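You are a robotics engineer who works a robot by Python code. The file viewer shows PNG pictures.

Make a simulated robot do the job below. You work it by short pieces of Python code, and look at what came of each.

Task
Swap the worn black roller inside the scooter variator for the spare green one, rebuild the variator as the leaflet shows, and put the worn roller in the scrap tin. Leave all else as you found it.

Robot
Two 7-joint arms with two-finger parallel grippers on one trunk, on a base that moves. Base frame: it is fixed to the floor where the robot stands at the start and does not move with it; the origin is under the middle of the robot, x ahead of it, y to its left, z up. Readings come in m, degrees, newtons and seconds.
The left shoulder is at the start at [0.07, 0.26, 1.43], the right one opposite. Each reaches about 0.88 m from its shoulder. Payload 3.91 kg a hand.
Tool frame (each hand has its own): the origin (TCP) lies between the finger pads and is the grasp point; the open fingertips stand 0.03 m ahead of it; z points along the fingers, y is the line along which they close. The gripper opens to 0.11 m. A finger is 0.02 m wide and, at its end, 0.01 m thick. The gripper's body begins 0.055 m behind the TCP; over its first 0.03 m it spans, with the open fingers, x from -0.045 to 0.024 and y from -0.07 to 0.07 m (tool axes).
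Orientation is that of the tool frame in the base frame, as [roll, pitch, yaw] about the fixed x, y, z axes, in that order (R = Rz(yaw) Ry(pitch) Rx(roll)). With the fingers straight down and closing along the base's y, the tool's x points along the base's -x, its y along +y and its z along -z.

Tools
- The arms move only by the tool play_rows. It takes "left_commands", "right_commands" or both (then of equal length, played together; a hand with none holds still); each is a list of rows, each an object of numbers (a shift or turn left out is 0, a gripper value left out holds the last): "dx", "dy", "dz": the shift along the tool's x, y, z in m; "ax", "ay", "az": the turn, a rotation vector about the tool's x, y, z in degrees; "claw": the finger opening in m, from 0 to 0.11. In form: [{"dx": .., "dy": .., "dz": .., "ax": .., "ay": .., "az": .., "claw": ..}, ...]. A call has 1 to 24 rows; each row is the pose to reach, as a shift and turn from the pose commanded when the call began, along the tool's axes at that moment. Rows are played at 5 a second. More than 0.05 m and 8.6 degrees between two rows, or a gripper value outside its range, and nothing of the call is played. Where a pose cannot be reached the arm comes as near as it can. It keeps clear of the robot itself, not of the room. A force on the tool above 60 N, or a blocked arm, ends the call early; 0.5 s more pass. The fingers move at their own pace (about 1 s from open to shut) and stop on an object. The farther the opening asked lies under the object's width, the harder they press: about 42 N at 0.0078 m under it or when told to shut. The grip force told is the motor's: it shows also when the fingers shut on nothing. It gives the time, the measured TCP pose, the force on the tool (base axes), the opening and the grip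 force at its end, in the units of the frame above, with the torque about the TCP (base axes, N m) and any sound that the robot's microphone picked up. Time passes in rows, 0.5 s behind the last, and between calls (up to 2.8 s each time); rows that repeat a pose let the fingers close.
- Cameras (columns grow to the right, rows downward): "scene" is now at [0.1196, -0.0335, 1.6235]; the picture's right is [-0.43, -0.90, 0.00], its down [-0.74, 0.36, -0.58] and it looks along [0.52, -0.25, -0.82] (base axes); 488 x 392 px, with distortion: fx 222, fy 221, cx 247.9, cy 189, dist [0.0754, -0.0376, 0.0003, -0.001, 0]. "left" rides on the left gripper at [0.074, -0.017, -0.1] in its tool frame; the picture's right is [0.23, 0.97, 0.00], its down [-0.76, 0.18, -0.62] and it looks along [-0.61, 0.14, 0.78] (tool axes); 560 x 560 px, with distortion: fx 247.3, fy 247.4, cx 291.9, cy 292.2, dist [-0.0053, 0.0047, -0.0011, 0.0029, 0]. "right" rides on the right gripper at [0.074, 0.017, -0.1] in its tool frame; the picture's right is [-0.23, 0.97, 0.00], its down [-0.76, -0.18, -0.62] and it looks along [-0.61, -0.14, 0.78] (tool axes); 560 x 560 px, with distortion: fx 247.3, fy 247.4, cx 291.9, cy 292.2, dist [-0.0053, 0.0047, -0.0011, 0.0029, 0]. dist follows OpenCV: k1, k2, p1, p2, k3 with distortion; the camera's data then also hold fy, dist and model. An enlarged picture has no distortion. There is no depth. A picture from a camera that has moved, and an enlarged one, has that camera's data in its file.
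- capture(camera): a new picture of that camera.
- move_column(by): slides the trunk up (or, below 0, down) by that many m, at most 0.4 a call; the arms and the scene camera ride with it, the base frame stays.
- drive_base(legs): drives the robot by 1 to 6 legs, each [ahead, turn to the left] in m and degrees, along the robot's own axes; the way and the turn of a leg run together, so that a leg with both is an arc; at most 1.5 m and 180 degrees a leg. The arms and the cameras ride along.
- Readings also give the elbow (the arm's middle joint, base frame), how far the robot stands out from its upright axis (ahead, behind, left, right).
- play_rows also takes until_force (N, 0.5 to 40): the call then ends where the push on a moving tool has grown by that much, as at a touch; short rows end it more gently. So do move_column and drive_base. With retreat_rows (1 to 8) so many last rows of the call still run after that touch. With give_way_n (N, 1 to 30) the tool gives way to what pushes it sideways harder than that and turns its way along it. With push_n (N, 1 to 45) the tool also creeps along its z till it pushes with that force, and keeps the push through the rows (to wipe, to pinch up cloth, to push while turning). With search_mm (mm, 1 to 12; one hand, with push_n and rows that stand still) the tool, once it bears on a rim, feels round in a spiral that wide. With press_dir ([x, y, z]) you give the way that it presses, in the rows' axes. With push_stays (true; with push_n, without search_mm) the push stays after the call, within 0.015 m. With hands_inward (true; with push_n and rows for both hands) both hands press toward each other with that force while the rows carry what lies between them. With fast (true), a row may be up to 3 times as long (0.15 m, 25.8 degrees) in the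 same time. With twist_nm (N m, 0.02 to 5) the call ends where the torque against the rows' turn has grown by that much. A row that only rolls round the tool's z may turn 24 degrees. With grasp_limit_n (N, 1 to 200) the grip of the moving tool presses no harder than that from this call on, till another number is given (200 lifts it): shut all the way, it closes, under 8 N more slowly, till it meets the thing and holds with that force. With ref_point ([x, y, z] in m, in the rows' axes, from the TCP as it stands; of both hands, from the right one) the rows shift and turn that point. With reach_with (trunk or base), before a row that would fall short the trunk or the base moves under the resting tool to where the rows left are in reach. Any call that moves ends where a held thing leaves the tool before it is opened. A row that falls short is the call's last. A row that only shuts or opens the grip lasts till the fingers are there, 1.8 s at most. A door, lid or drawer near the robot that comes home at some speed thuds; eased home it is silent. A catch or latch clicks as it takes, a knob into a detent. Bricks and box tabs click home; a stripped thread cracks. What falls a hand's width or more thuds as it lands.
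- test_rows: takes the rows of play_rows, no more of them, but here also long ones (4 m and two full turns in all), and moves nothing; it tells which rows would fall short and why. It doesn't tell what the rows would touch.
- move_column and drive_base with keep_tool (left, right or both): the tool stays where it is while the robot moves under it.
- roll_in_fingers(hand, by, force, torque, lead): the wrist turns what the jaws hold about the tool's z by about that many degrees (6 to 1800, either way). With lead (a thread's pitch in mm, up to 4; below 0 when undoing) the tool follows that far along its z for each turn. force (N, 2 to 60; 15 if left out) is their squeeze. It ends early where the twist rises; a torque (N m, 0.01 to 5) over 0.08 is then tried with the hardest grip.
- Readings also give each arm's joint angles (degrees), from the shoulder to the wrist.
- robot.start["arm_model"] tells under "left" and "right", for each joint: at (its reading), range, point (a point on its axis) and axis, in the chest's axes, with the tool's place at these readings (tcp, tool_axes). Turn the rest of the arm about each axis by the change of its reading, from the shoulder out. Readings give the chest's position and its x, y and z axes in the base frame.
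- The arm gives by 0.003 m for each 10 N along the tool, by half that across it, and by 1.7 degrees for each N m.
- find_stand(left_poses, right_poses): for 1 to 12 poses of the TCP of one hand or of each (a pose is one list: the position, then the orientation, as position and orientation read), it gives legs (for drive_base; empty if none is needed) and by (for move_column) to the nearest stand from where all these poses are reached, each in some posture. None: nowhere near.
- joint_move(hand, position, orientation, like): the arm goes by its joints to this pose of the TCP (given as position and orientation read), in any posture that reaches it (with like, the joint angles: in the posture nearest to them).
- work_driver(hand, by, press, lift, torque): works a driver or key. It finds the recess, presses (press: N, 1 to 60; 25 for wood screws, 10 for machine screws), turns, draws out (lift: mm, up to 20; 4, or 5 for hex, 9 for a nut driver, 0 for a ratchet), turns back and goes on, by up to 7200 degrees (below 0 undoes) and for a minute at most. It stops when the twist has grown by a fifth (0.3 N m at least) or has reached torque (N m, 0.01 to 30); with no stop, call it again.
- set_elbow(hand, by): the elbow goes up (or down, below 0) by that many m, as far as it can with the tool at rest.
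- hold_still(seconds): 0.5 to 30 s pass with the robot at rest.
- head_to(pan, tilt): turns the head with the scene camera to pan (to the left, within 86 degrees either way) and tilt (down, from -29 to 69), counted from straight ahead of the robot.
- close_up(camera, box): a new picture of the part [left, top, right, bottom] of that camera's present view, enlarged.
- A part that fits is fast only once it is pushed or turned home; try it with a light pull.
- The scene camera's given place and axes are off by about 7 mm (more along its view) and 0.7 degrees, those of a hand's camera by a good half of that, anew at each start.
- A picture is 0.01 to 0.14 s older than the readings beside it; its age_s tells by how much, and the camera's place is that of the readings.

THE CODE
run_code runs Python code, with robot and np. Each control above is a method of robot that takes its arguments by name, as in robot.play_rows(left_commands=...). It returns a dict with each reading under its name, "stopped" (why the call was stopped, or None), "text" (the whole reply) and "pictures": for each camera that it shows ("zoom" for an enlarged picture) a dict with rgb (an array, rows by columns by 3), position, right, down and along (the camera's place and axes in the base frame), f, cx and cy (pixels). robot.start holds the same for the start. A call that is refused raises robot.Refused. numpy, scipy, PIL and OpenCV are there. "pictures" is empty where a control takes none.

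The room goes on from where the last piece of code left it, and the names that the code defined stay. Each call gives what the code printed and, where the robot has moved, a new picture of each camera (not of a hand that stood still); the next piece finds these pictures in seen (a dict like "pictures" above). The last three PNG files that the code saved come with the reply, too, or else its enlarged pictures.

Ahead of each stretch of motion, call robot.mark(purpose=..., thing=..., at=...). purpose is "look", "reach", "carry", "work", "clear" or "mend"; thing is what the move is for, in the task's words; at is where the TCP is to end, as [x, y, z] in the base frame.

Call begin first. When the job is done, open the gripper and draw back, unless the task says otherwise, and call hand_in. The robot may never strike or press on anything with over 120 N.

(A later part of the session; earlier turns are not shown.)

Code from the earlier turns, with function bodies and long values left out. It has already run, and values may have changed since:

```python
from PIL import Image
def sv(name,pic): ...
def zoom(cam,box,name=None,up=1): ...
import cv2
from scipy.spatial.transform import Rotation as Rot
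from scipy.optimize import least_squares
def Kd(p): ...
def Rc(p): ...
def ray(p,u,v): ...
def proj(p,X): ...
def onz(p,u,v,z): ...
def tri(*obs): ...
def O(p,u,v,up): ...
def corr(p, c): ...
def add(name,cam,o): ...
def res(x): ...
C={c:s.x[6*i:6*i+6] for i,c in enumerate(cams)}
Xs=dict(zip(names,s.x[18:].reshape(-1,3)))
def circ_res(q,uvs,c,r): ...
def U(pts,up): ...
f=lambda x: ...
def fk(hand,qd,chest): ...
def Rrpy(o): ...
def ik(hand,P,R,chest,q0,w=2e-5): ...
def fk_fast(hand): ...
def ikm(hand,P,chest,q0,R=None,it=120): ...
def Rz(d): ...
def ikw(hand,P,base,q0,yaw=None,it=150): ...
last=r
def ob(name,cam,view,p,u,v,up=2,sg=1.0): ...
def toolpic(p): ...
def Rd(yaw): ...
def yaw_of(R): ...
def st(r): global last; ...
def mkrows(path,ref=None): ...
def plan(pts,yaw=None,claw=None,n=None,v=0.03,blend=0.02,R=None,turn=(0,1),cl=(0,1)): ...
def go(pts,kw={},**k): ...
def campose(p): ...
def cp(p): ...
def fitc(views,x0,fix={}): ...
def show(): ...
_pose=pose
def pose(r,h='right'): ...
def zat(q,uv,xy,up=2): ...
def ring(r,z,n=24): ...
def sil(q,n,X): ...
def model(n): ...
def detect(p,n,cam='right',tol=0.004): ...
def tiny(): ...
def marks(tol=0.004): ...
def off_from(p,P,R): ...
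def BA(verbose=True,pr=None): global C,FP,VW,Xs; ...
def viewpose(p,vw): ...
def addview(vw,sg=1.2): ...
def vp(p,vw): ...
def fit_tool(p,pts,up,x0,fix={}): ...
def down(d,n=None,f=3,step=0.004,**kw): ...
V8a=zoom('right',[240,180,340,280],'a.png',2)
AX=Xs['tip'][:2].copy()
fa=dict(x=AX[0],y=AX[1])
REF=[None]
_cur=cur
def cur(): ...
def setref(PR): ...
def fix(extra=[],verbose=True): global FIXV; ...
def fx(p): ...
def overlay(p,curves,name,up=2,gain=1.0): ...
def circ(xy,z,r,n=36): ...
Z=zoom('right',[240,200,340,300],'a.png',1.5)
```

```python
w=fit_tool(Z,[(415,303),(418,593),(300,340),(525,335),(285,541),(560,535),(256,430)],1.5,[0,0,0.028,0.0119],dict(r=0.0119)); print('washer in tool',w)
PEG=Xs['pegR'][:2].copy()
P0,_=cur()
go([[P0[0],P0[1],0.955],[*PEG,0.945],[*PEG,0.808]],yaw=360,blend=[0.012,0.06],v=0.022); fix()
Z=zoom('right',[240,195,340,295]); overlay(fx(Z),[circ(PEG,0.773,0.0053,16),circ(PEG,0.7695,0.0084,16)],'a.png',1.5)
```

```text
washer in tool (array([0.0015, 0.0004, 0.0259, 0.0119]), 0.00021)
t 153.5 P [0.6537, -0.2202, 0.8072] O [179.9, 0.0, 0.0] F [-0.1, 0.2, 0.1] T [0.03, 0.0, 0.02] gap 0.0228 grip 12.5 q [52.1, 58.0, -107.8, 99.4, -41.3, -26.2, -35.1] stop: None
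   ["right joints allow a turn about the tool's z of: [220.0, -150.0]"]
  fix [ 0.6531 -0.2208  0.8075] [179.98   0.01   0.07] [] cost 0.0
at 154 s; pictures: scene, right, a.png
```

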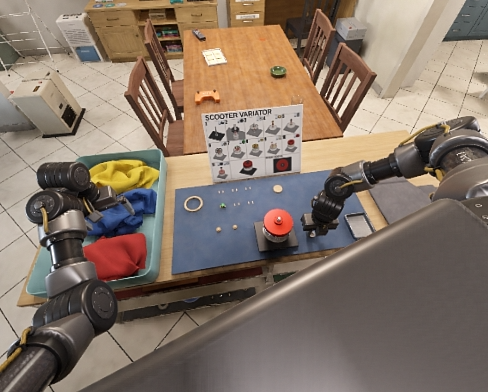

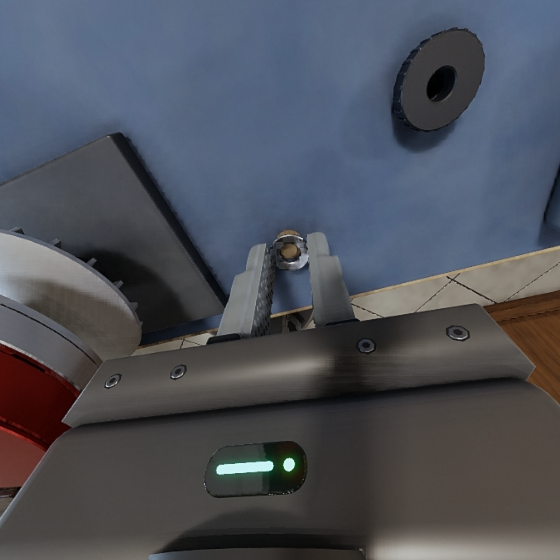

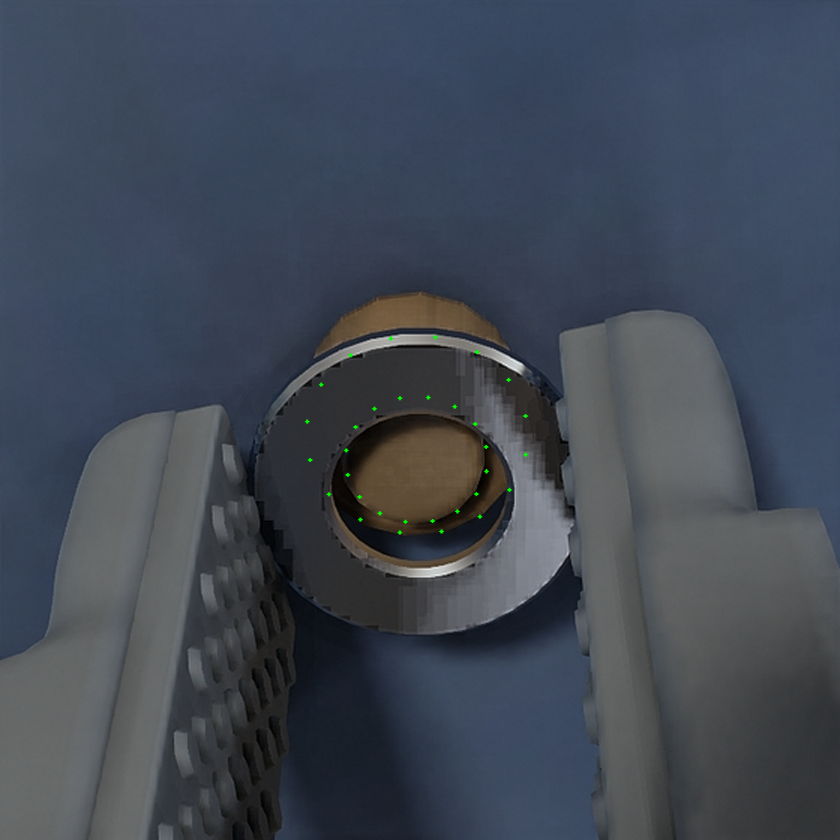

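```python
st(robot.play_rows(right_commands=[dict(dx=-0.0006*min(1,(i+1)/2),dy=-0.0005*min(1,(i+1)/2),dz=0.0095*(i+1)/7) for i in range(7)],until_force=1.8)); fix()
Z=zoom('right',[240,195,340,295],'a.png',1.5)
```

```text
t 155.6 P [0.6534, -0.2203, 0.7998] O [179.9, 0.0, 0.0] F [0.1, 0.3, 0.2] T [0.03, -0.02, -0.02] gap 0.0228 grip 12.0 q [51.3, 57.3, -107.8, 98.0, -40.3, -26.0, -35.8] stop: stopped in row 7 (right hand): the force on the tool changed by as much as was asked; the commanded pose now lies on the row's line, as far along as the tool got
   ["right joints allow a turn about the tool's z of: [220.0, -150.0]", "stopped in row 7 (right hand): the force on the tool changed by as much as was asked; the commanded pose now lies on the row's line, as far along as the tool got"]
  fix [ 0.653  -0.2204  0.8003] [179.97  -0.04   0.01] [] cost 0.0
at 156 s; pictures: scene, right, a.png
```

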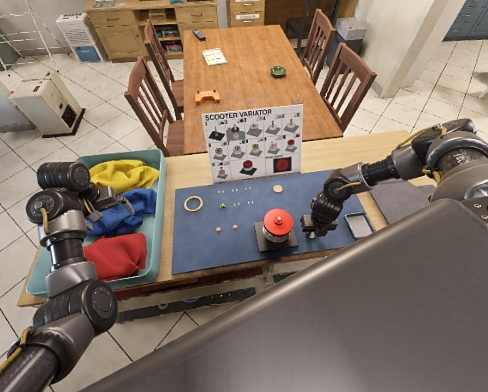

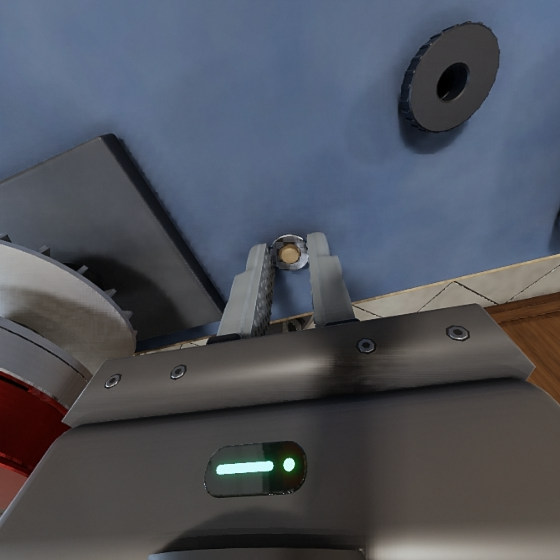

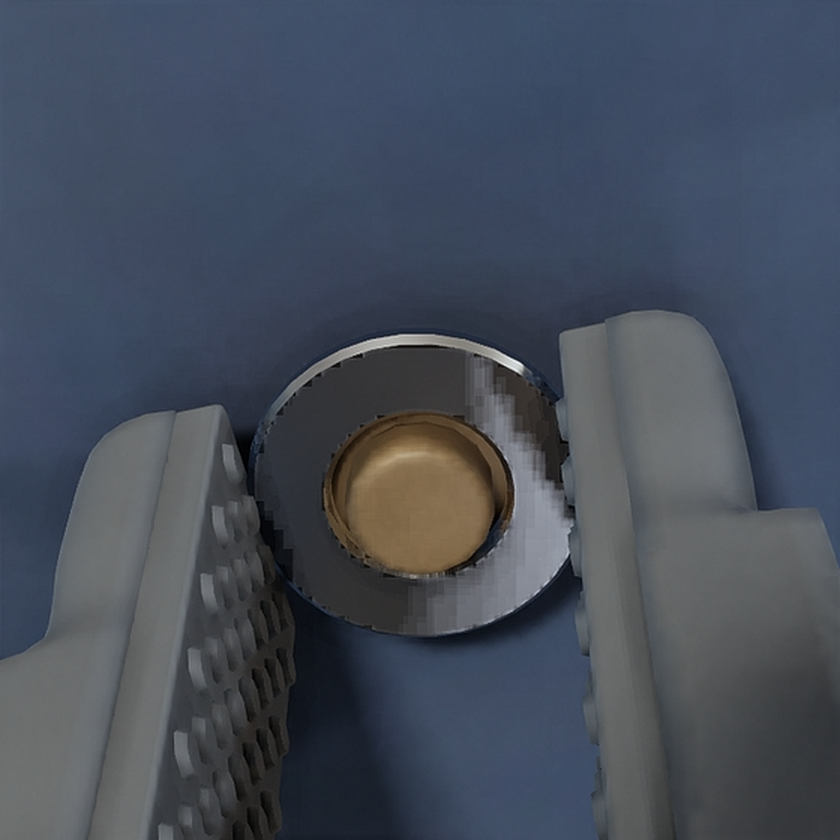

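```python
WASHPOSE=cur()
robot.mark(purpose='clear',thing='washer',at=[float(PEG[0]),float(PEG[1]),0.83])
st(robot.play_rows(right_commands=[dict(claw=0.034)]))
Zw=zoom('right',[240,195,340,295],'b.png',1)
robot.mark(purpose='reach',thing='red cover',at=[float(AX[0]),float(AX[1]),0.9095])
P0,_=cur()
go([[P0[0],P0[1],0.95],[*AX,0.952],[*AX,0.9115]],yaw=360,claw=0.040,cl=(0.2,1),blend=[0.05,0.015],v=0.025); fix()
Z=zoom('right',[230,195,350,315]); overlay(fx(Z),[circ(AX,0.888,0.0142),circ(AX,0.9029,0.004,12)],'a.png',1.5)
```

```text
t 156.2 P [0.6531, -0.2215, 0.799] O [179.9, 0.0, 0.0] F [-0.3, -0.2, 0.2] T [0.01, -0.01, -0.02] gap 0.0336 grip 0.1 q [51.2, 57.3, -107.8, 98.1, -40.2, -26.1, -35.8] stop: None
   ["right joints allow a turn about the tool's z of: [220.0, -150.0]"]
t 159.8 P [0.6657, -0.0826, 0.9117] O [-179.9, 0.5, 0.2] F [-0.4, 0.9, 0.0] T [0.03, 0.03, -0.05] gap 0.0398 grip 0.0 q [66.8, 44.2, -102.7, 111.4, -68.2, -25.4, -3.8] stop: None
   ["right joints allow a turn about the tool's z of: [180.0, -170.0]"]
  fix [ 0.6658 -0.0828  0.9111] [-179.94    0.42    0.12] ['b9', 'b10', 'pegL1', 'pegL2'] cost 0.9
at 160 s; pictures: scene, right, b.png, a.png
```

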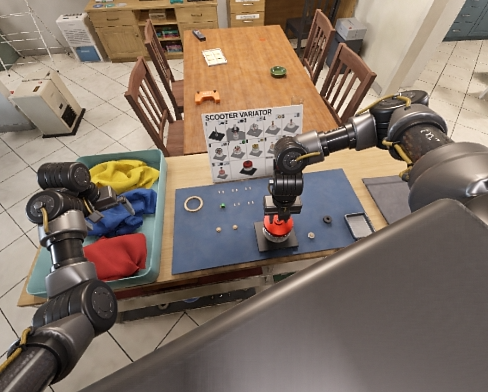

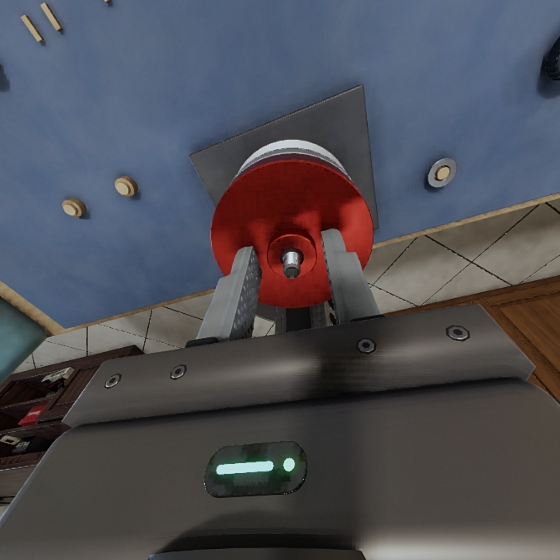

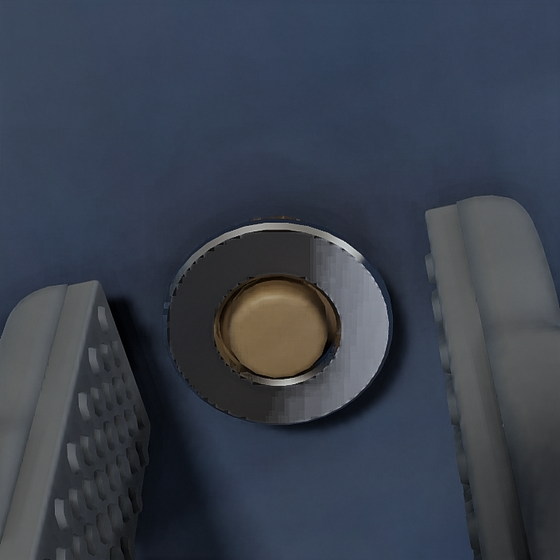

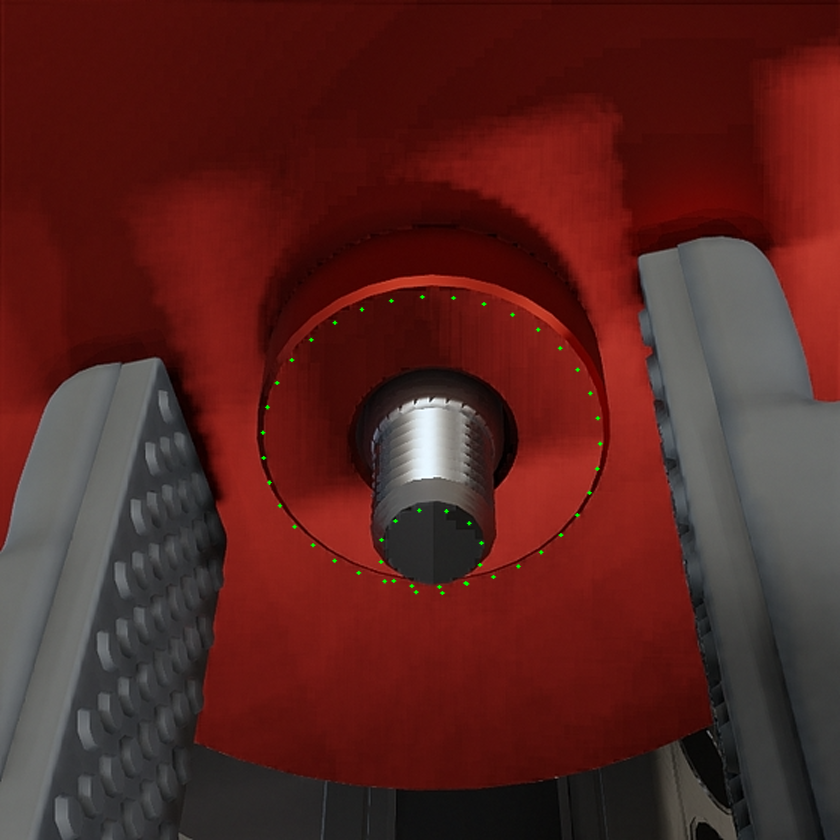

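```python
def E(p,u,v,X,up=1.5,sg=0.7): return (p,(u+.5)*2/up-.5,(v+.5)*2/up-.5,np.array(X),sg)
_marks=marks; MK=[None]
def marks(tol=0.004):
    if MK[0] is None or MK[0][0] is not last: MK[0]=(last,_marks(tol))
    return MK[0][1]
fix([E(Z,433,541,Xs['tip'])])
def fine(P,yaw=None,n=3,claw=None,extra=[],R=None,**kw):
    path=plan([P],yaw=yaw,n=n,R=R)
    path+=[(path[-1][0],path[-1][1],c) for c in extra]
    return st(robot.play_rows(right_commands=mkrows(path),**kw))
fine([*AX,0.9098],360,n=2,extra=[0.0],grasp_limit_n=25)
print(last['right_finger_gap'])
if 0.027<last['right_finger_gap']<0.031:
    robot.mark(purpose='carry',thing='red cover',at=[0.80,-0.235,0.812])
    st(robot.play_rows(right_commands=[dict(dz=-d) for d in (0.002,0.005,0.009,0.014,0.02,0.028,0.037,0.046,0.054,0.06)],until_force=8))
tiny()
```

```text
fix [ 0.6654 -0.0825  0.9117] [179.95   0.41   0.01] ['b9', 'b10', 'pegL1', 'pegL2'] cost 5.7
t 161.3 P [0.6646, -0.0835, 0.9107] O [180.0, -0.1, -0.1] F [0.2, 0.4, 1.7] T [-0.01, 0.02, 0.03] gap 0.0292 grip 22.5 q [66.5, 44.3, -102.8, 111.6, -68.0, -26.1, -3.9] stop: None
   ["right joints allow a turn about the tool's z of: [180.0, -170.0]"]
0.0292
t 164.5 P [0.6644, -0.0856, 0.9695] O [180.0, -0.1, 0.0] F [-0.1, -0.3, -0.5] T [-0.02, 0.01, 0.02] gap 0.0292 grip 23.1 q [77.4, 45.4, -107.1, 120.7, -71.6, -20.8, 5.4] stop: None
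   ["right joints allow a turn about the tool's z of: [160.0, -180.0]"]
at 164 s; pictures: scene, right, none.png
```

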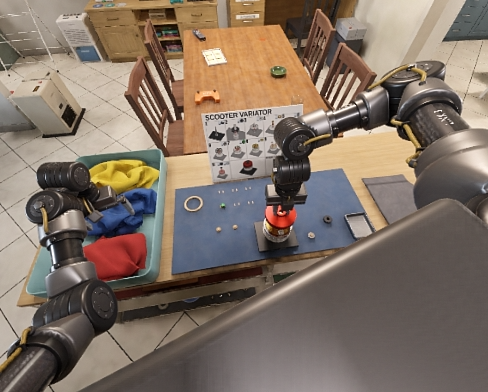

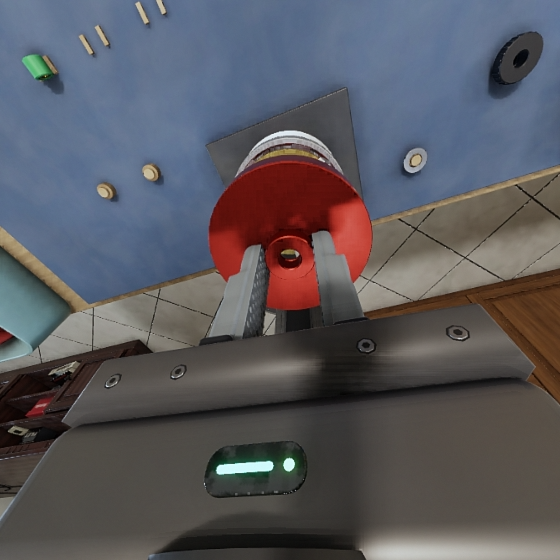

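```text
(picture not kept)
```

```python
COV=np.array([0.80,-0.235])
go([[*COV,0.965],[*COV,0.821]],yaw=360,blend=0.07,v=0.028)
down(0.014,step=0.003,f=3); COVPOSE=fix()
Zs=zoom('scene',[255,202,305,242],'a.png',2); Zc=zoom('right',[190,140,390,340],'b.png',1)
```

```text
t 168.2 P [0.8013, -0.233, 0.82] O [180.0, -0.1, 0.0] F [-0.3, 0.9, -0.5] T [0.01, -0.04, 0.01] gap 0.0292 grip 23.2 q [62.2, 50.1, -109.4, 71.0, -45.8, -4.5, -45.6] stop: None
   ["right joints allow a turn about the tool's z of: [240.0, -140.0]"]
t 169.6 P [0.802, -0.2335, 0.8119] O [180.0, -0.1, -0.1] F [0.5, 0.5, -0.1] T [-0.01, 0.02, -0.04] gap 0.0292 grip 23.3 q [61.6, 49.4, -109.5, 69.6, -45.1, -4.0, -45.9] stop: stopped in row 5 (right hand): the force on the tool changed by as much as was asked; the commanded pose now lies on the row's line, as far along as the tool got
   ["right joints allow a turn about the tool's z of: [360.0, -140.0]", "stopped in row 5 (right hand): the force on the tool changed by as much as was asked; the commanded pose now lies on the row's line, as far along as the tool got"]
  fix [ 0.8017 -0.2332  0.8135] [-179.99   -0.05    0.03] [] cost 0.0
at 170 s; pictures: scene, right, a.png, b.png
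```

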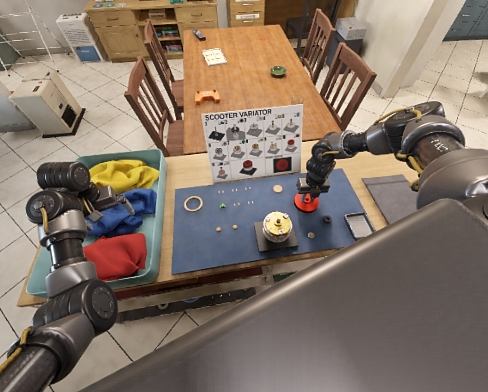

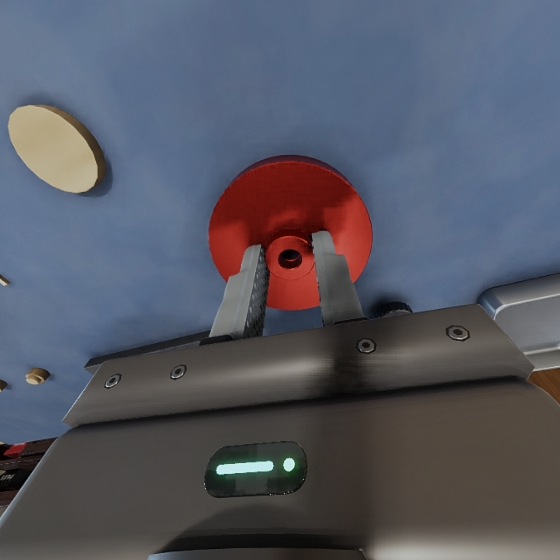

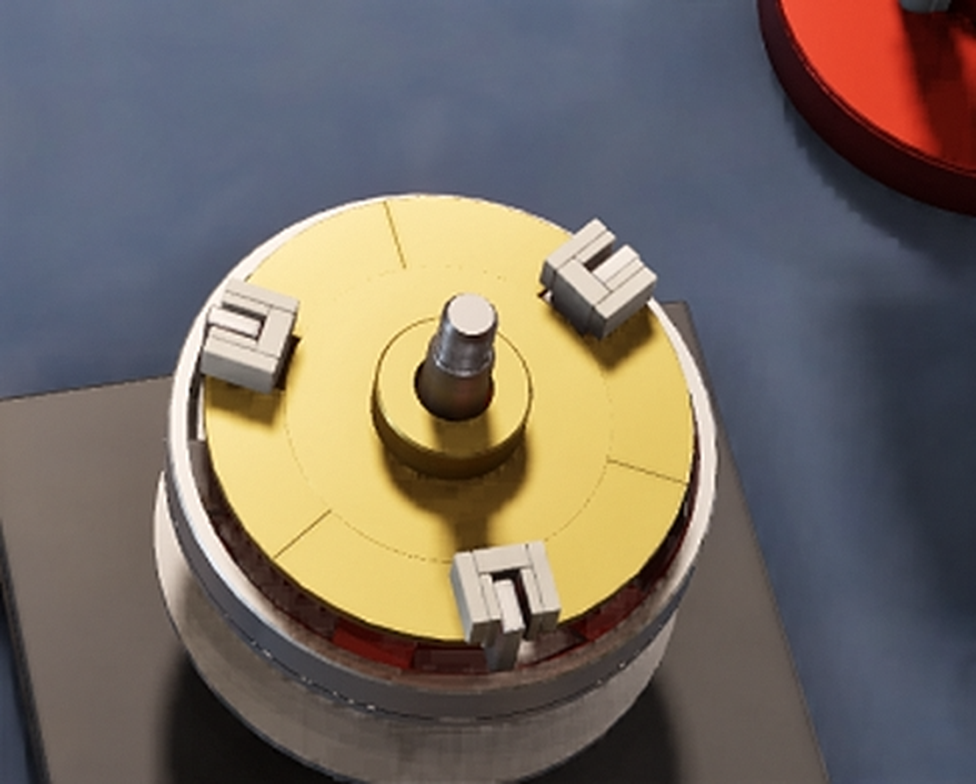

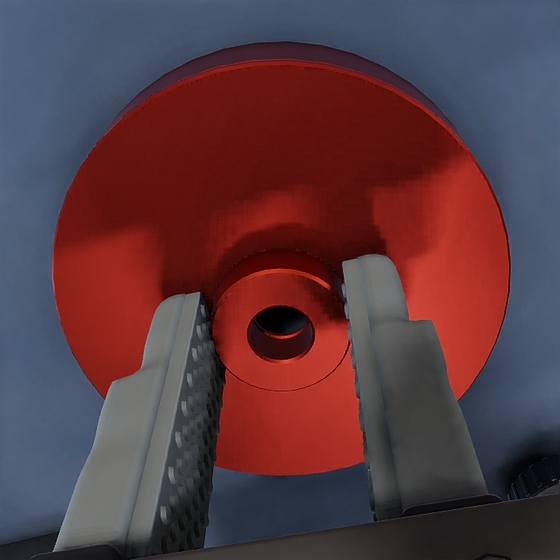

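```python
q=corr(Zs,C['scene']); d=Xs['tip']-onz(q,*U([(471,315)],2)[0],Xs['tip'][2]); print(d)
SL=[]
for uv in [(598,266),(250,322),(508,577)]:
    P=onz(q,*U([uv],2)[0],0.872)+d; v=P[:2]-AX; SL.append((np.linalg.norm(v),np.degrees(np.arctan2(v[1],v[0]))%360)); print(P,SL[-1])
robot.mark(purpose='clear',thing='red cover',at=[0.8017,-0.2332,0.85])
st(robot.play_rows(right_commands=[dict(claw=0.040)]))
def pol(r,a): return AX+r*np.array([np.cos(np.radians(a)),np.sin(np.radians(a))])
S1=pol(0.038,SL[0][1])
robot.mark(purpose='reach',thing='first slider',at=[float(S1[0]),float(S1[1]),0.897])
P0,_=cur()
go([[P0[0],P0[1],0.90],[*(S1+(P0[:2]-S1)*0.3),0.95],[*S1,0.94]],yaw=SL[0][1],claw=0.028,cl=(0.3,1),turn=(0.15,0.95),blend=[0.05,0.03]); fix()
V9a=zoom('right',[200,135,380,315],'a.png',2); V9b=zoom('right',[250,175,340,265],'b.png',2)
```

```text
[-0.0003 -0.001   0.    ]
[ 0.6896 -0.1141  0.872 ] (np.float64(0.03895642272179134), np.float64(308.6347515693211))
[ 0.6823 -0.0495  0.872 ] (np.float64(0.03816305754154553), np.float64(63.480964623440144))
[ 0.63   -0.0886  0.872 ] (np.float64(0.03556865420718261), np.float64(187.96449901817596))
t 170.7 P [0.8014, -0.2343, 0.8132] O [-179.9, -0.1, -0.1] F [-0.1, -0.1, 0.0] T [-0.04, -0.02, 0.0] gap 0.0397 grip 0.0 q [61.5, 49.5, -109.5, 69.9, -45.1, -4.1, -45.9] stop: None
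   ["right joints allow a turn about the tool's z of: [360.0, -140.0]"]
t 173.5 P [0.6887, -0.1139, 0.9395] O [-180.0, 0.1, -51.3] F [0.6, -0.3, 0.6] T [0.03, 0.02, 0.0] gap 0.028 grip 0.2 q [68.7, 50.4, -99.0, 113.1, -71.1, -22.2, 43.4] stop: None
   ["right joints allow a turn about the tool's z of: [130.0, -220.0]"]
  fix [ 0.6884 -0.1135  0.9399] [179.94   0.1  -51.23] ['b1', 'b2', 'b3', 'b4', 'b5', 'b6', 'b9', 'b10', 'b11', 'b12', 'disc'] cost 1.6
at 174 s; pictures: scene, right, a.png, b.png
```

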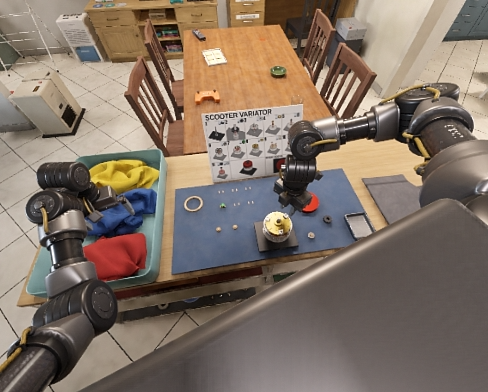

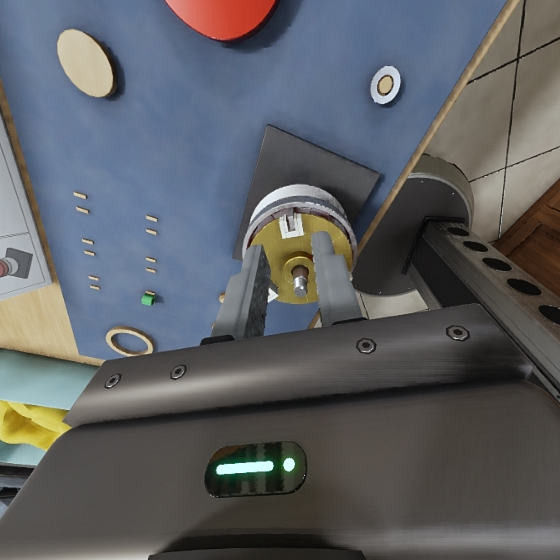

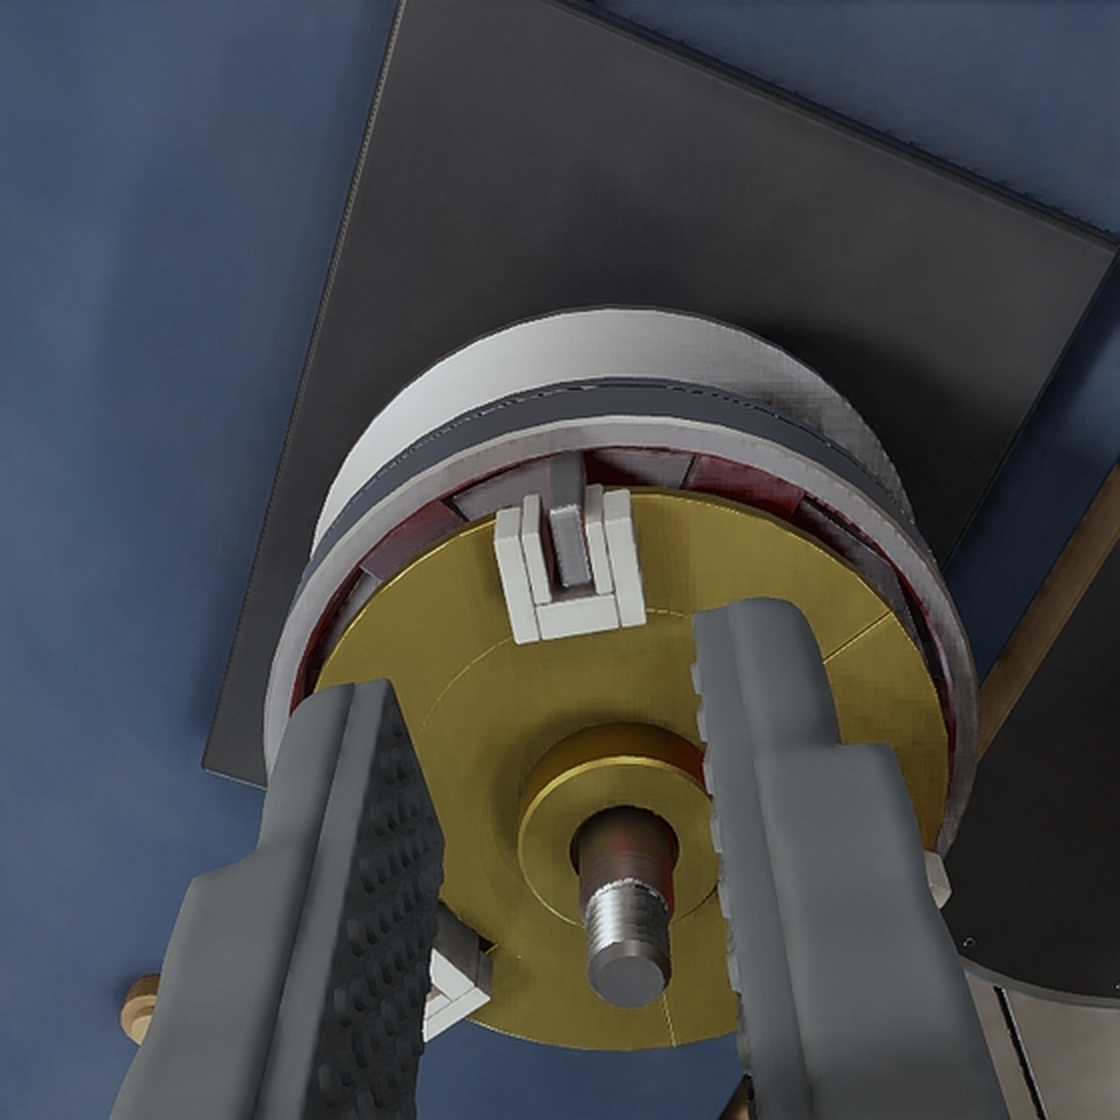

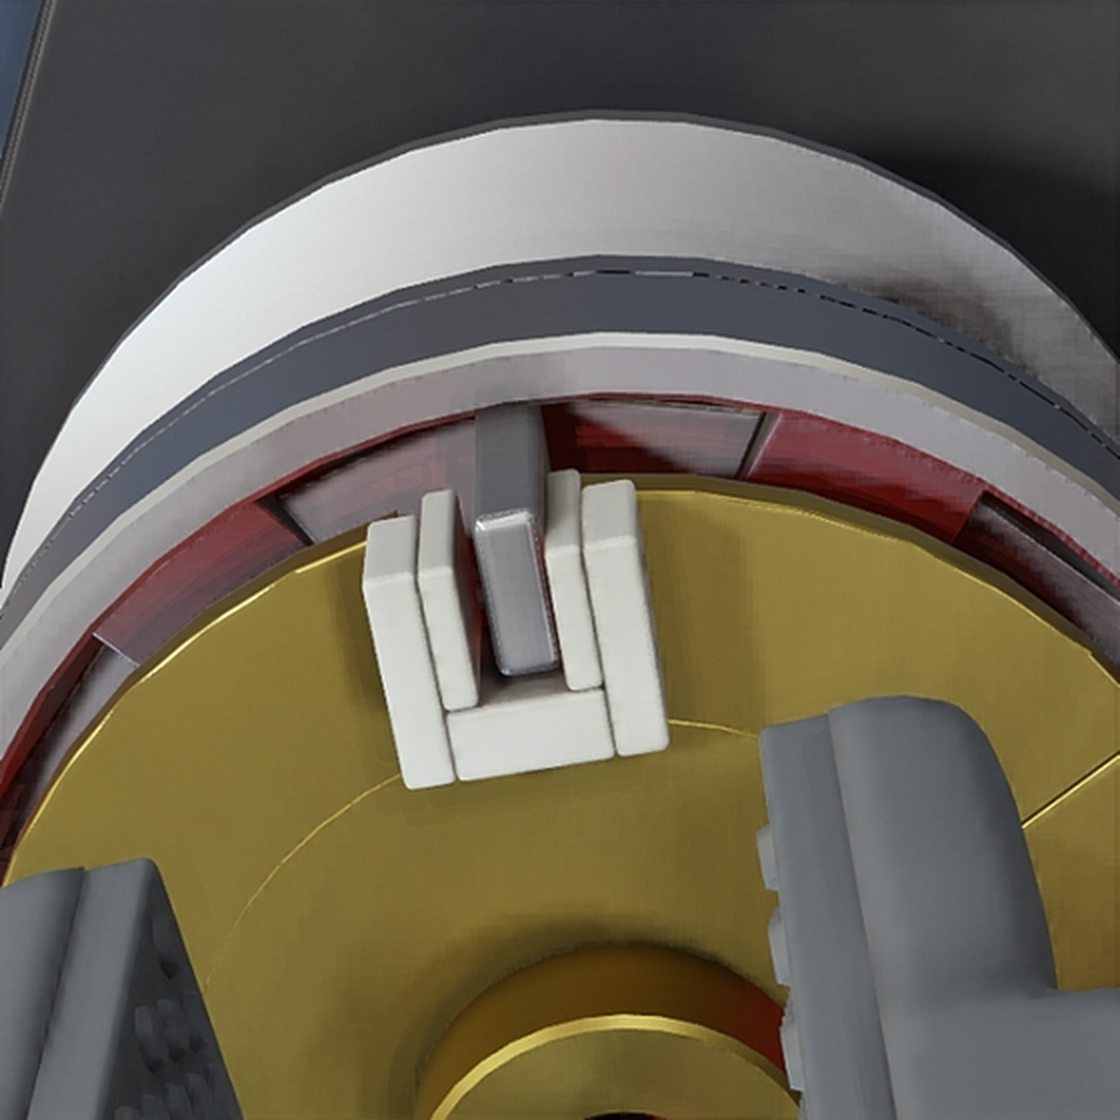

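```python
fix([E(V9a,628,976,Xs['tip'],2)])
qa,qb=fx(V9a),fx(V9b)
print('plate top',fitc([(qa,[(640,493),(770,518),(890,610),(947,770),(315,693),(400,578),(600,1049),(700,1041),(480,1027)],2)],[*AX,0.865,0.044],fa))
print('plate top free',fitc([(qa,[(640,493),(770,518),(890,610),(947,770),(315,693),(400,578),(600,1049),(700,1041),(480,1027)],2)],[*AX,0.865,0.044],dict(z=0.866)))
print('hub top',fitc([(qa,[(620,764),(521,845),(560,785),(690,785),(580,923),(700,905)],2)],[*AX,0.875,0.013],fa))
print('hub bore',fitc([(qa,[(625,806),(571,855),(679,850)],2)],[*AX,0.875,0.007],fa))
print('hub foot',fitc([(qa,[(620,722),(540,765),(690,745)],2)],[*AX,0.866,0.013],fa))
print('rim top',fitc([(qa,[(620,424),(266,730),(976,740),(360,517),(860,510),(945,850)],2)],[*AX,0.86,0.05],fa))
def loc(P,a):
    v=np.array(P[:2])-AX; c,s=np.cos(np.radians(a)),np.sin(np.radians(a)); return np.array([v[0]*c+v[1]*s,-v[0]*s+v[1]*c,P[2]])
qs=corr(Zs,C['scene']); qs['position']=qs['position']+d
for nm,a,b in [('inner-left top',(405,791),(541,260)),('inner-right top',(669,749),(594,310)),('outer-left top',(361,577),(596,218)),('outer-right top',(642,533),(657,273))]:
    X,e=tri(O(cp(qb),*a,2),O(qs,*b,2)); print(nm,loc(X,308),e)
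tiny()
```

```text
fix [ 0.6881 -0.1134  0.9404] [179.91   0.07 -51.27] ['b1', 'b2', 'b3', 'b4', 'b5', 'b6', 'b9', 'b10', 'b11', 'b12', 'disc'] cost 4.1
plate top (array([ 0.6653, -0.0837,  0.8665,  0.0437]), 0.0003)
plate top free (array([ 0.6649, -0.0835,  0.866 ,  0.0439]), 0.00028)
hub top (array([ 0.6653, -0.0837,  0.8768,  0.0132]), 0.00021)
hub bore (array([ 0.6653, -0.0837,  0.8768,  0.0071]), 0.00018)
hub foot (array([ 0.6653, -0.0837,  0.8651,  0.0127]), 0.00012)
rim top (array([ 0.6653, -0.0837,  0.858 ,  0.0491]), 0.00053)
inner-left top [0.0307 0.0072 0.8748] [0.0001, 0.0001]
inner-right top [ 0.0301 -0.0076  0.8757] [0.0014, 0.0014]
outer-left top [0.0444 0.0064 0.8752] [0.0001, 0.0001]
outer-right top [ 0.0438 -0.0093  0.8762] [0.0005, 0.0005]
at 174 s; pictures: none.png
```

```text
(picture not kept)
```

```python
def pts_on(q,uvs,z,up=2): return np.array([onz(cp(q),*U([uv],up)[0],z) for uv in uvs])
for z in (0.874,0.875):
    c=pts_on(qb,[(405,791),(669,749),(642,533),(361,577)],z); print(z,[loc(p,308)[:2]*1000 for p in c])
c=pts_on(qb,[(368,522),(634,480)],0.866); print('wing feet',[loc(p,308)[:2]*1000 for p in c])
print('wing height',zat(cp(qb),(361,577),c[0]),zat(cp(qb),(642,533),c[1]))
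c=pts_on(qb,[(455,567),(479,705),(566,688),(547,548),(417,572),(582,543)],0.8745); print('slot',[loc(p,308)[:2]*1000 for p in c])
print('cheek foot',zat(cp(qb),(424,493),c[4]),zat(cp(qb),(578,470),c[5]))
X,e=tri(O(cp(qb),516,592,2),O(qs,618,263,2)); print('rib top',loc(X,308),e)
c=pts_on(qb,[(474,514),(535,508),(558,668),(497,677)],0.874); print('rib',[loc(p,308)[:2]*1000 for p in c])
Z=zoom('right',[270,200,315,245],'a.png',1.5)
Zs2=zoom('scene',[262,208,298,237],'b.png',2)
```

```text
0.874 [array([30.3687,  7.1989]), array([29.6914, -8.8054]), array([43.095 , -9.7384]), array([43.9508,  6.5031])]
0.875 [array([30.8502,  7.0519]), array([30.1769, -8.8577]), array([43.5012, -9.7852]), array([44.3519,  6.3603])]
wing feet [array([43.9601,  6.4073]), array([43.1137, -9.5114])]
wing height 0.8740959941131496 0.8739819513720832
slot [array([43.5912,  1.0444]), array([35.0605,  1.5718]), array([35.0212, -3.6438]), array([43.5776, -4.3192]), array([43.7619,  3.2328]), array([43.4441, -6.3221])]
cheek foot 0.8627067725880678 0.8635145193095813
rib top [ 0.0412 -0.002   0.8739] [0.0001, 0.0001]
rib [array([46.2043, -0.6558]), array([45.8134, -4.1028]), array([36.1171, -3.3994]), array([36.3262,  0.2092])]
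at 174 s; pictures: a.png, b.png
```

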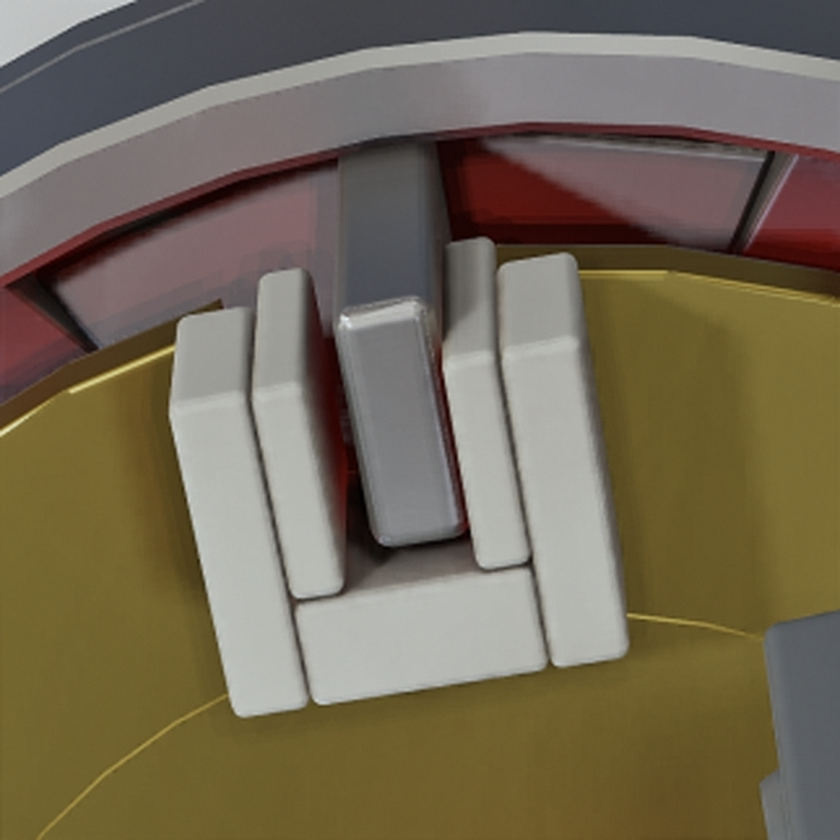

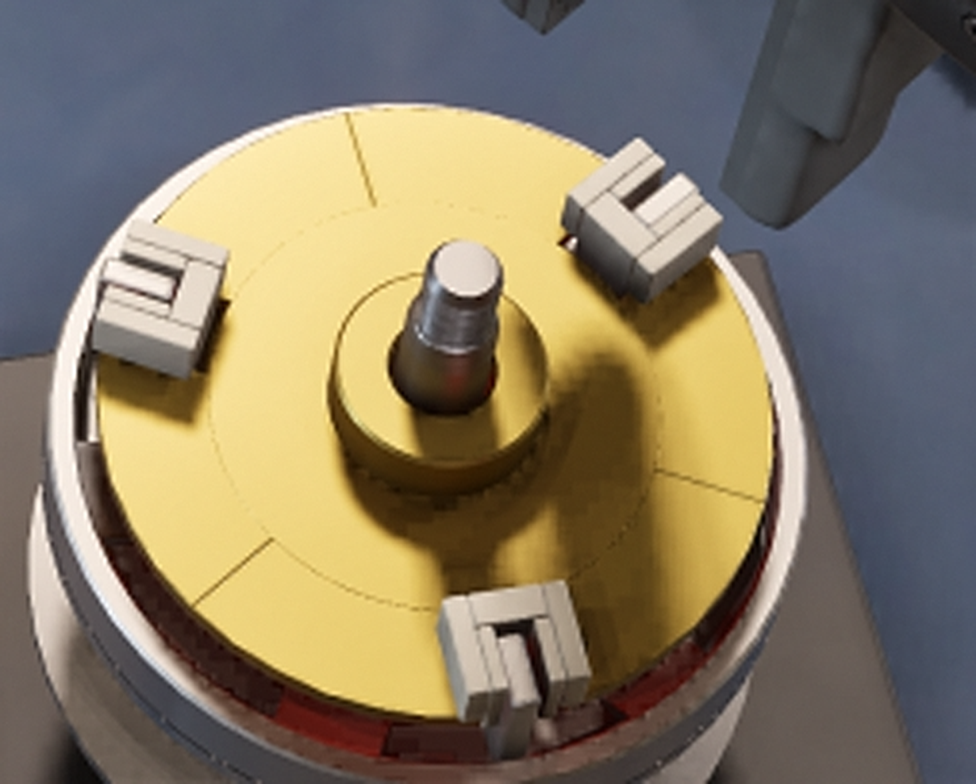

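```python
def glob(r,t,a):
    c,s=np.cos(np.radians(a)),np.sin(np.radians(a)); return AX+np.array([r*c-t*s,r*s+t*c])
G1=glob(0.0368,-0.0012,308); Y1=304.8
def grab(P,yaw,lim=10,tol=0.0005):
    Pc,Rc_=cur(); e=np.array(P)-Pc; print('  off',(e*1000).round(1))
    if np.abs(e).max()>tol: return fine(P,yaw,n=2,extra=[0.0],grasp_limit_n=lim)
    return st(robot.play_rows(right_commands=[dict(claw=0.0)],grasp_limit_n=lim))
go([[*G1,0.8978]],yaw=Y1,v=0.014); fix()
grab([*G1,0.8974],Y1); SEAT1=fix()
H1=zoom('right',[255,215,325,285],'a.png',1.5)
```

```text
t 174.8 P [0.6875, -0.1138, 0.8972] O [-180.0, 0.0, -55.0] F [0.9, 0.3, -0.7] T [0.01, -0.01, -0.01] gap 0.028 grip 0.0 q [63.4, 48.8, -99.4, 107.1, -65.8, -25.2, 41.5] stop: None
   ["right joints allow a turn about the tool's z of: [130.0, -220.0]"]
  fix [ 0.6881 -0.1139  0.8971] [-179.91   -0.03  -55.03] ['b1', 'b2', 'b3', 'b4', 'b5', 'b6', 'b9', 'b10', 'b11', 'b12', 'disc'] cost 0.8
  off [-1.1  0.5  0.3]
t 176.5 P [0.6864, -0.1128, 0.8973] O [-179.9, 0.0, -54.9] F [-1.0, 0.1, 0.3] T [0.0, 0.01, -0.01] gap 0.0154 grip 9.8 q [63.3, 48.7, -99.3, 107.4, -65.9, -25.3, 41.9] stop: None
   ["right joints allow a turn about the tool's z of: [130.0, -220.0]"]
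  fix [ 0.6865 -0.1129  0.8976] [-179.88   -0.01  -54.99] ['b1', 'b2', 'b3', 'b4', 'b5', 'b6', 'b9', 'b10', 'b11', 'b12', 'disc'] cost 0.9
at 177 s; pictures: scene, right, a.png
```

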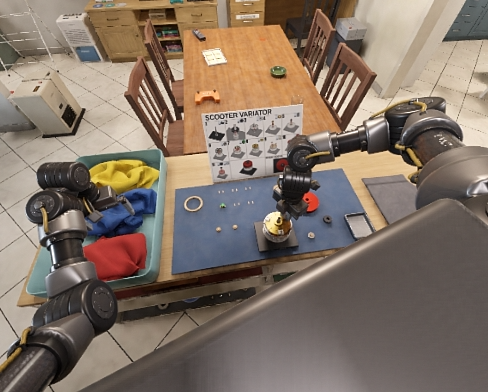

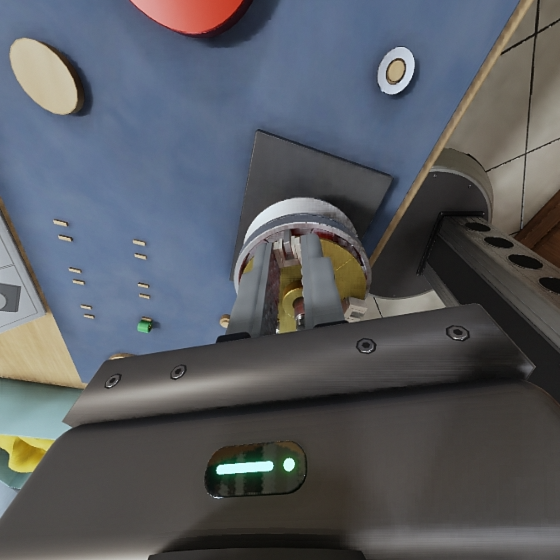

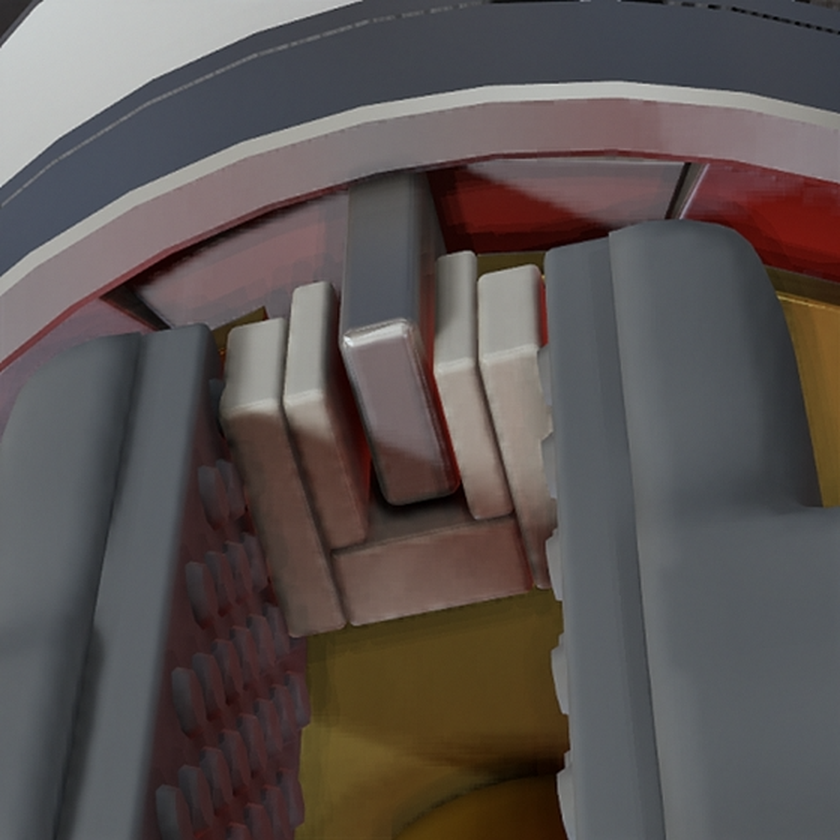

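```python
SP1=np.array([0.827,-0.062])
def carry(xy,z,yaw,top=0.93,b1=0.012,b2=0.06,v=0.025,**k):
    P0,_=cur(); return go([[P0[0],P0[1],top],[*xy,top-0.005],[*xy,z]],yaw=yaw,blend=[b1,b2],v=v,**k)
robot.mark(purpose='carry',thing='first slider',at=[0.827,-0.062,0.797])
carry(SP1,0.803,Y1)
down(0.009,step=0.0015,f=1.8); PUT1=fix()
H1b=zoom('right',[255,215,325,285],'a.png',1.5)
```

```text
t 180.1 P [0.8262, -0.0632, 0.8029] O [-180.0, -0.1, -55.6] F [0.0, -0.9, -1.2] T [0.0, 0.03, -0.02] gap 0.0154 grip 9.9 q [60.7, 26.9, -102.4, 51.8, -53.8, -5.3, 13.8] stop: None
   ["right joints allow a turn about the tool's z of: [360.0, -210.0]"]
t 181.8 P [0.8272, -0.064, 0.7978] O [-179.9, -0.1, -55.6] F [0.6, 0.1, -0.4] T [-0.03, -0.01, 0.01] gap 0.0154 grip 10.0 q [60.2, 26.2, -102.6, 50.2, -53.3, -4.9, 13.1] stop: stopped in row 6 (right hand): the force on the tool changed by as much as was asked; the commanded pose now lies on the row's line, as far along as the tool got
   ["right joints allow a turn about the tool's z of: [360.0, -210.0]", "stopped in row 6 (right hand): the force on the tool changed by as much as was asked; the commanded pose now lies on the row's line, as far along as the tool got"]
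  fix [ 0.827  -0.0635  0.7972] [-179.93   -0.07  -55.55] ['b4', 'b5', 'b6'] cost 1.0
at 182 s; pictures: scene, right, a.png
```

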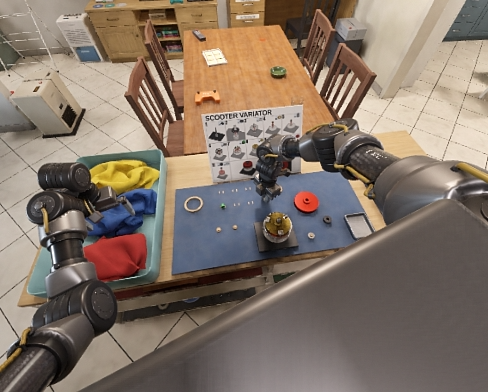

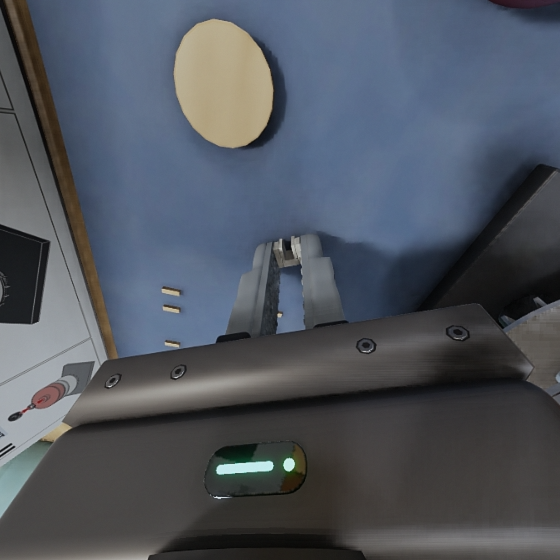

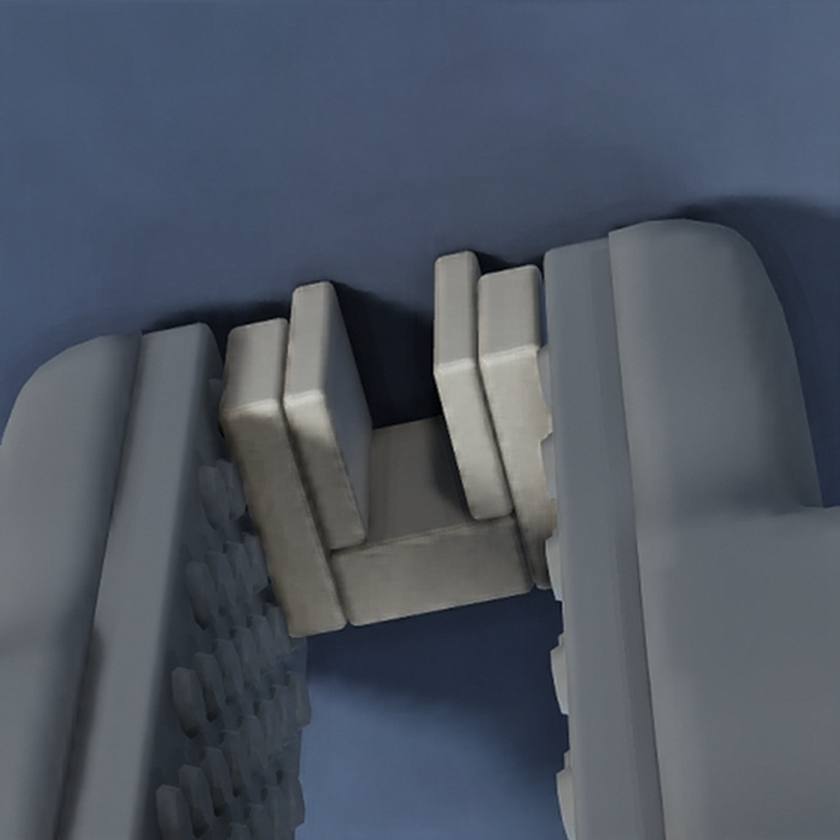

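```python
def release(thing,claw=0.028):
    P0,_=cur(); robot.mark(purpose='clear',thing=thing,at=[float(P0[0]),float(P0[1]),float(P0[2]+0.03)])
    keep=cur(); st(robot.play_rows(right_commands=[dict(claw=claw)])); setref(keep)
def reach(thing,xy,z,yaw,zend=None,top=0.95,b1=0.05,b2=0.03,v=0.028,**k):
    robot.mark(purpose='reach',thing=thing,at=[float(xy[0]),float(xy[1]),float(zend or z)])
    P0,_=cur(); return go([[P0[0],P0[1],top],[*xy,top],[*xy,z]],yaw=yaw,blend=[b1,b2],v=v,turn=(0.15,0.95),**k)
def st(r):
    global last
    if 'right_position' in r: last=r
    print('t',r.get('t'),'P',r['right_position'],'O',r['right_orientation'],'F',r['right_wrist_force'],'T',r['right_torque'],'gap',r['right_finger_gap'],'grip',r['right_grip_force'],'q7',r['right_joint angles'][6],'stop:',(r['stopped'] or '')[:90])
    ex=[l for l in r['text'].split('\n') if not l.startswith(('t:','left_','right_','trunk travel','robot x','stands out','chest','head pan','right joints allow','stopped'))]
    if ex: print('  ',ex)
    return r
release('first slider')
R1pic=zoom('right',[255,215,325,285],'b.png',1)
reach('second slider',pol(0.0368,185.5),0.912,365.5,zend=0.8974); fix()
V10=zoom('right',[240,150,350,280],'a.png',2)
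```

```text
t 182.4 P [0.8272, -0.0639, 0.7976] O [-179.9, -0.1, -55.6] F [0.0, 0.3, -1.0] T [-0.03, -0.01, -0.01] gap 0.0284 grip 0.0 q7 13.1 stop: 
t 186.4 P [0.6287, -0.0877, 0.9117] O [-179.9, 0.4, 5.5] F [-0.2, 0.6, -0.3] T [0.0, -0.04, 0.01] gap 0.0284 grip 0.2 q7 -2.5 stop: 
  fix [ 0.629  -0.0872  0.912 ] [-179.89    0.34    5.47] ['pegL1', 'pegL2'] cost 1.7
at 186 s; pictures: scene, right, b.png, a.png
```

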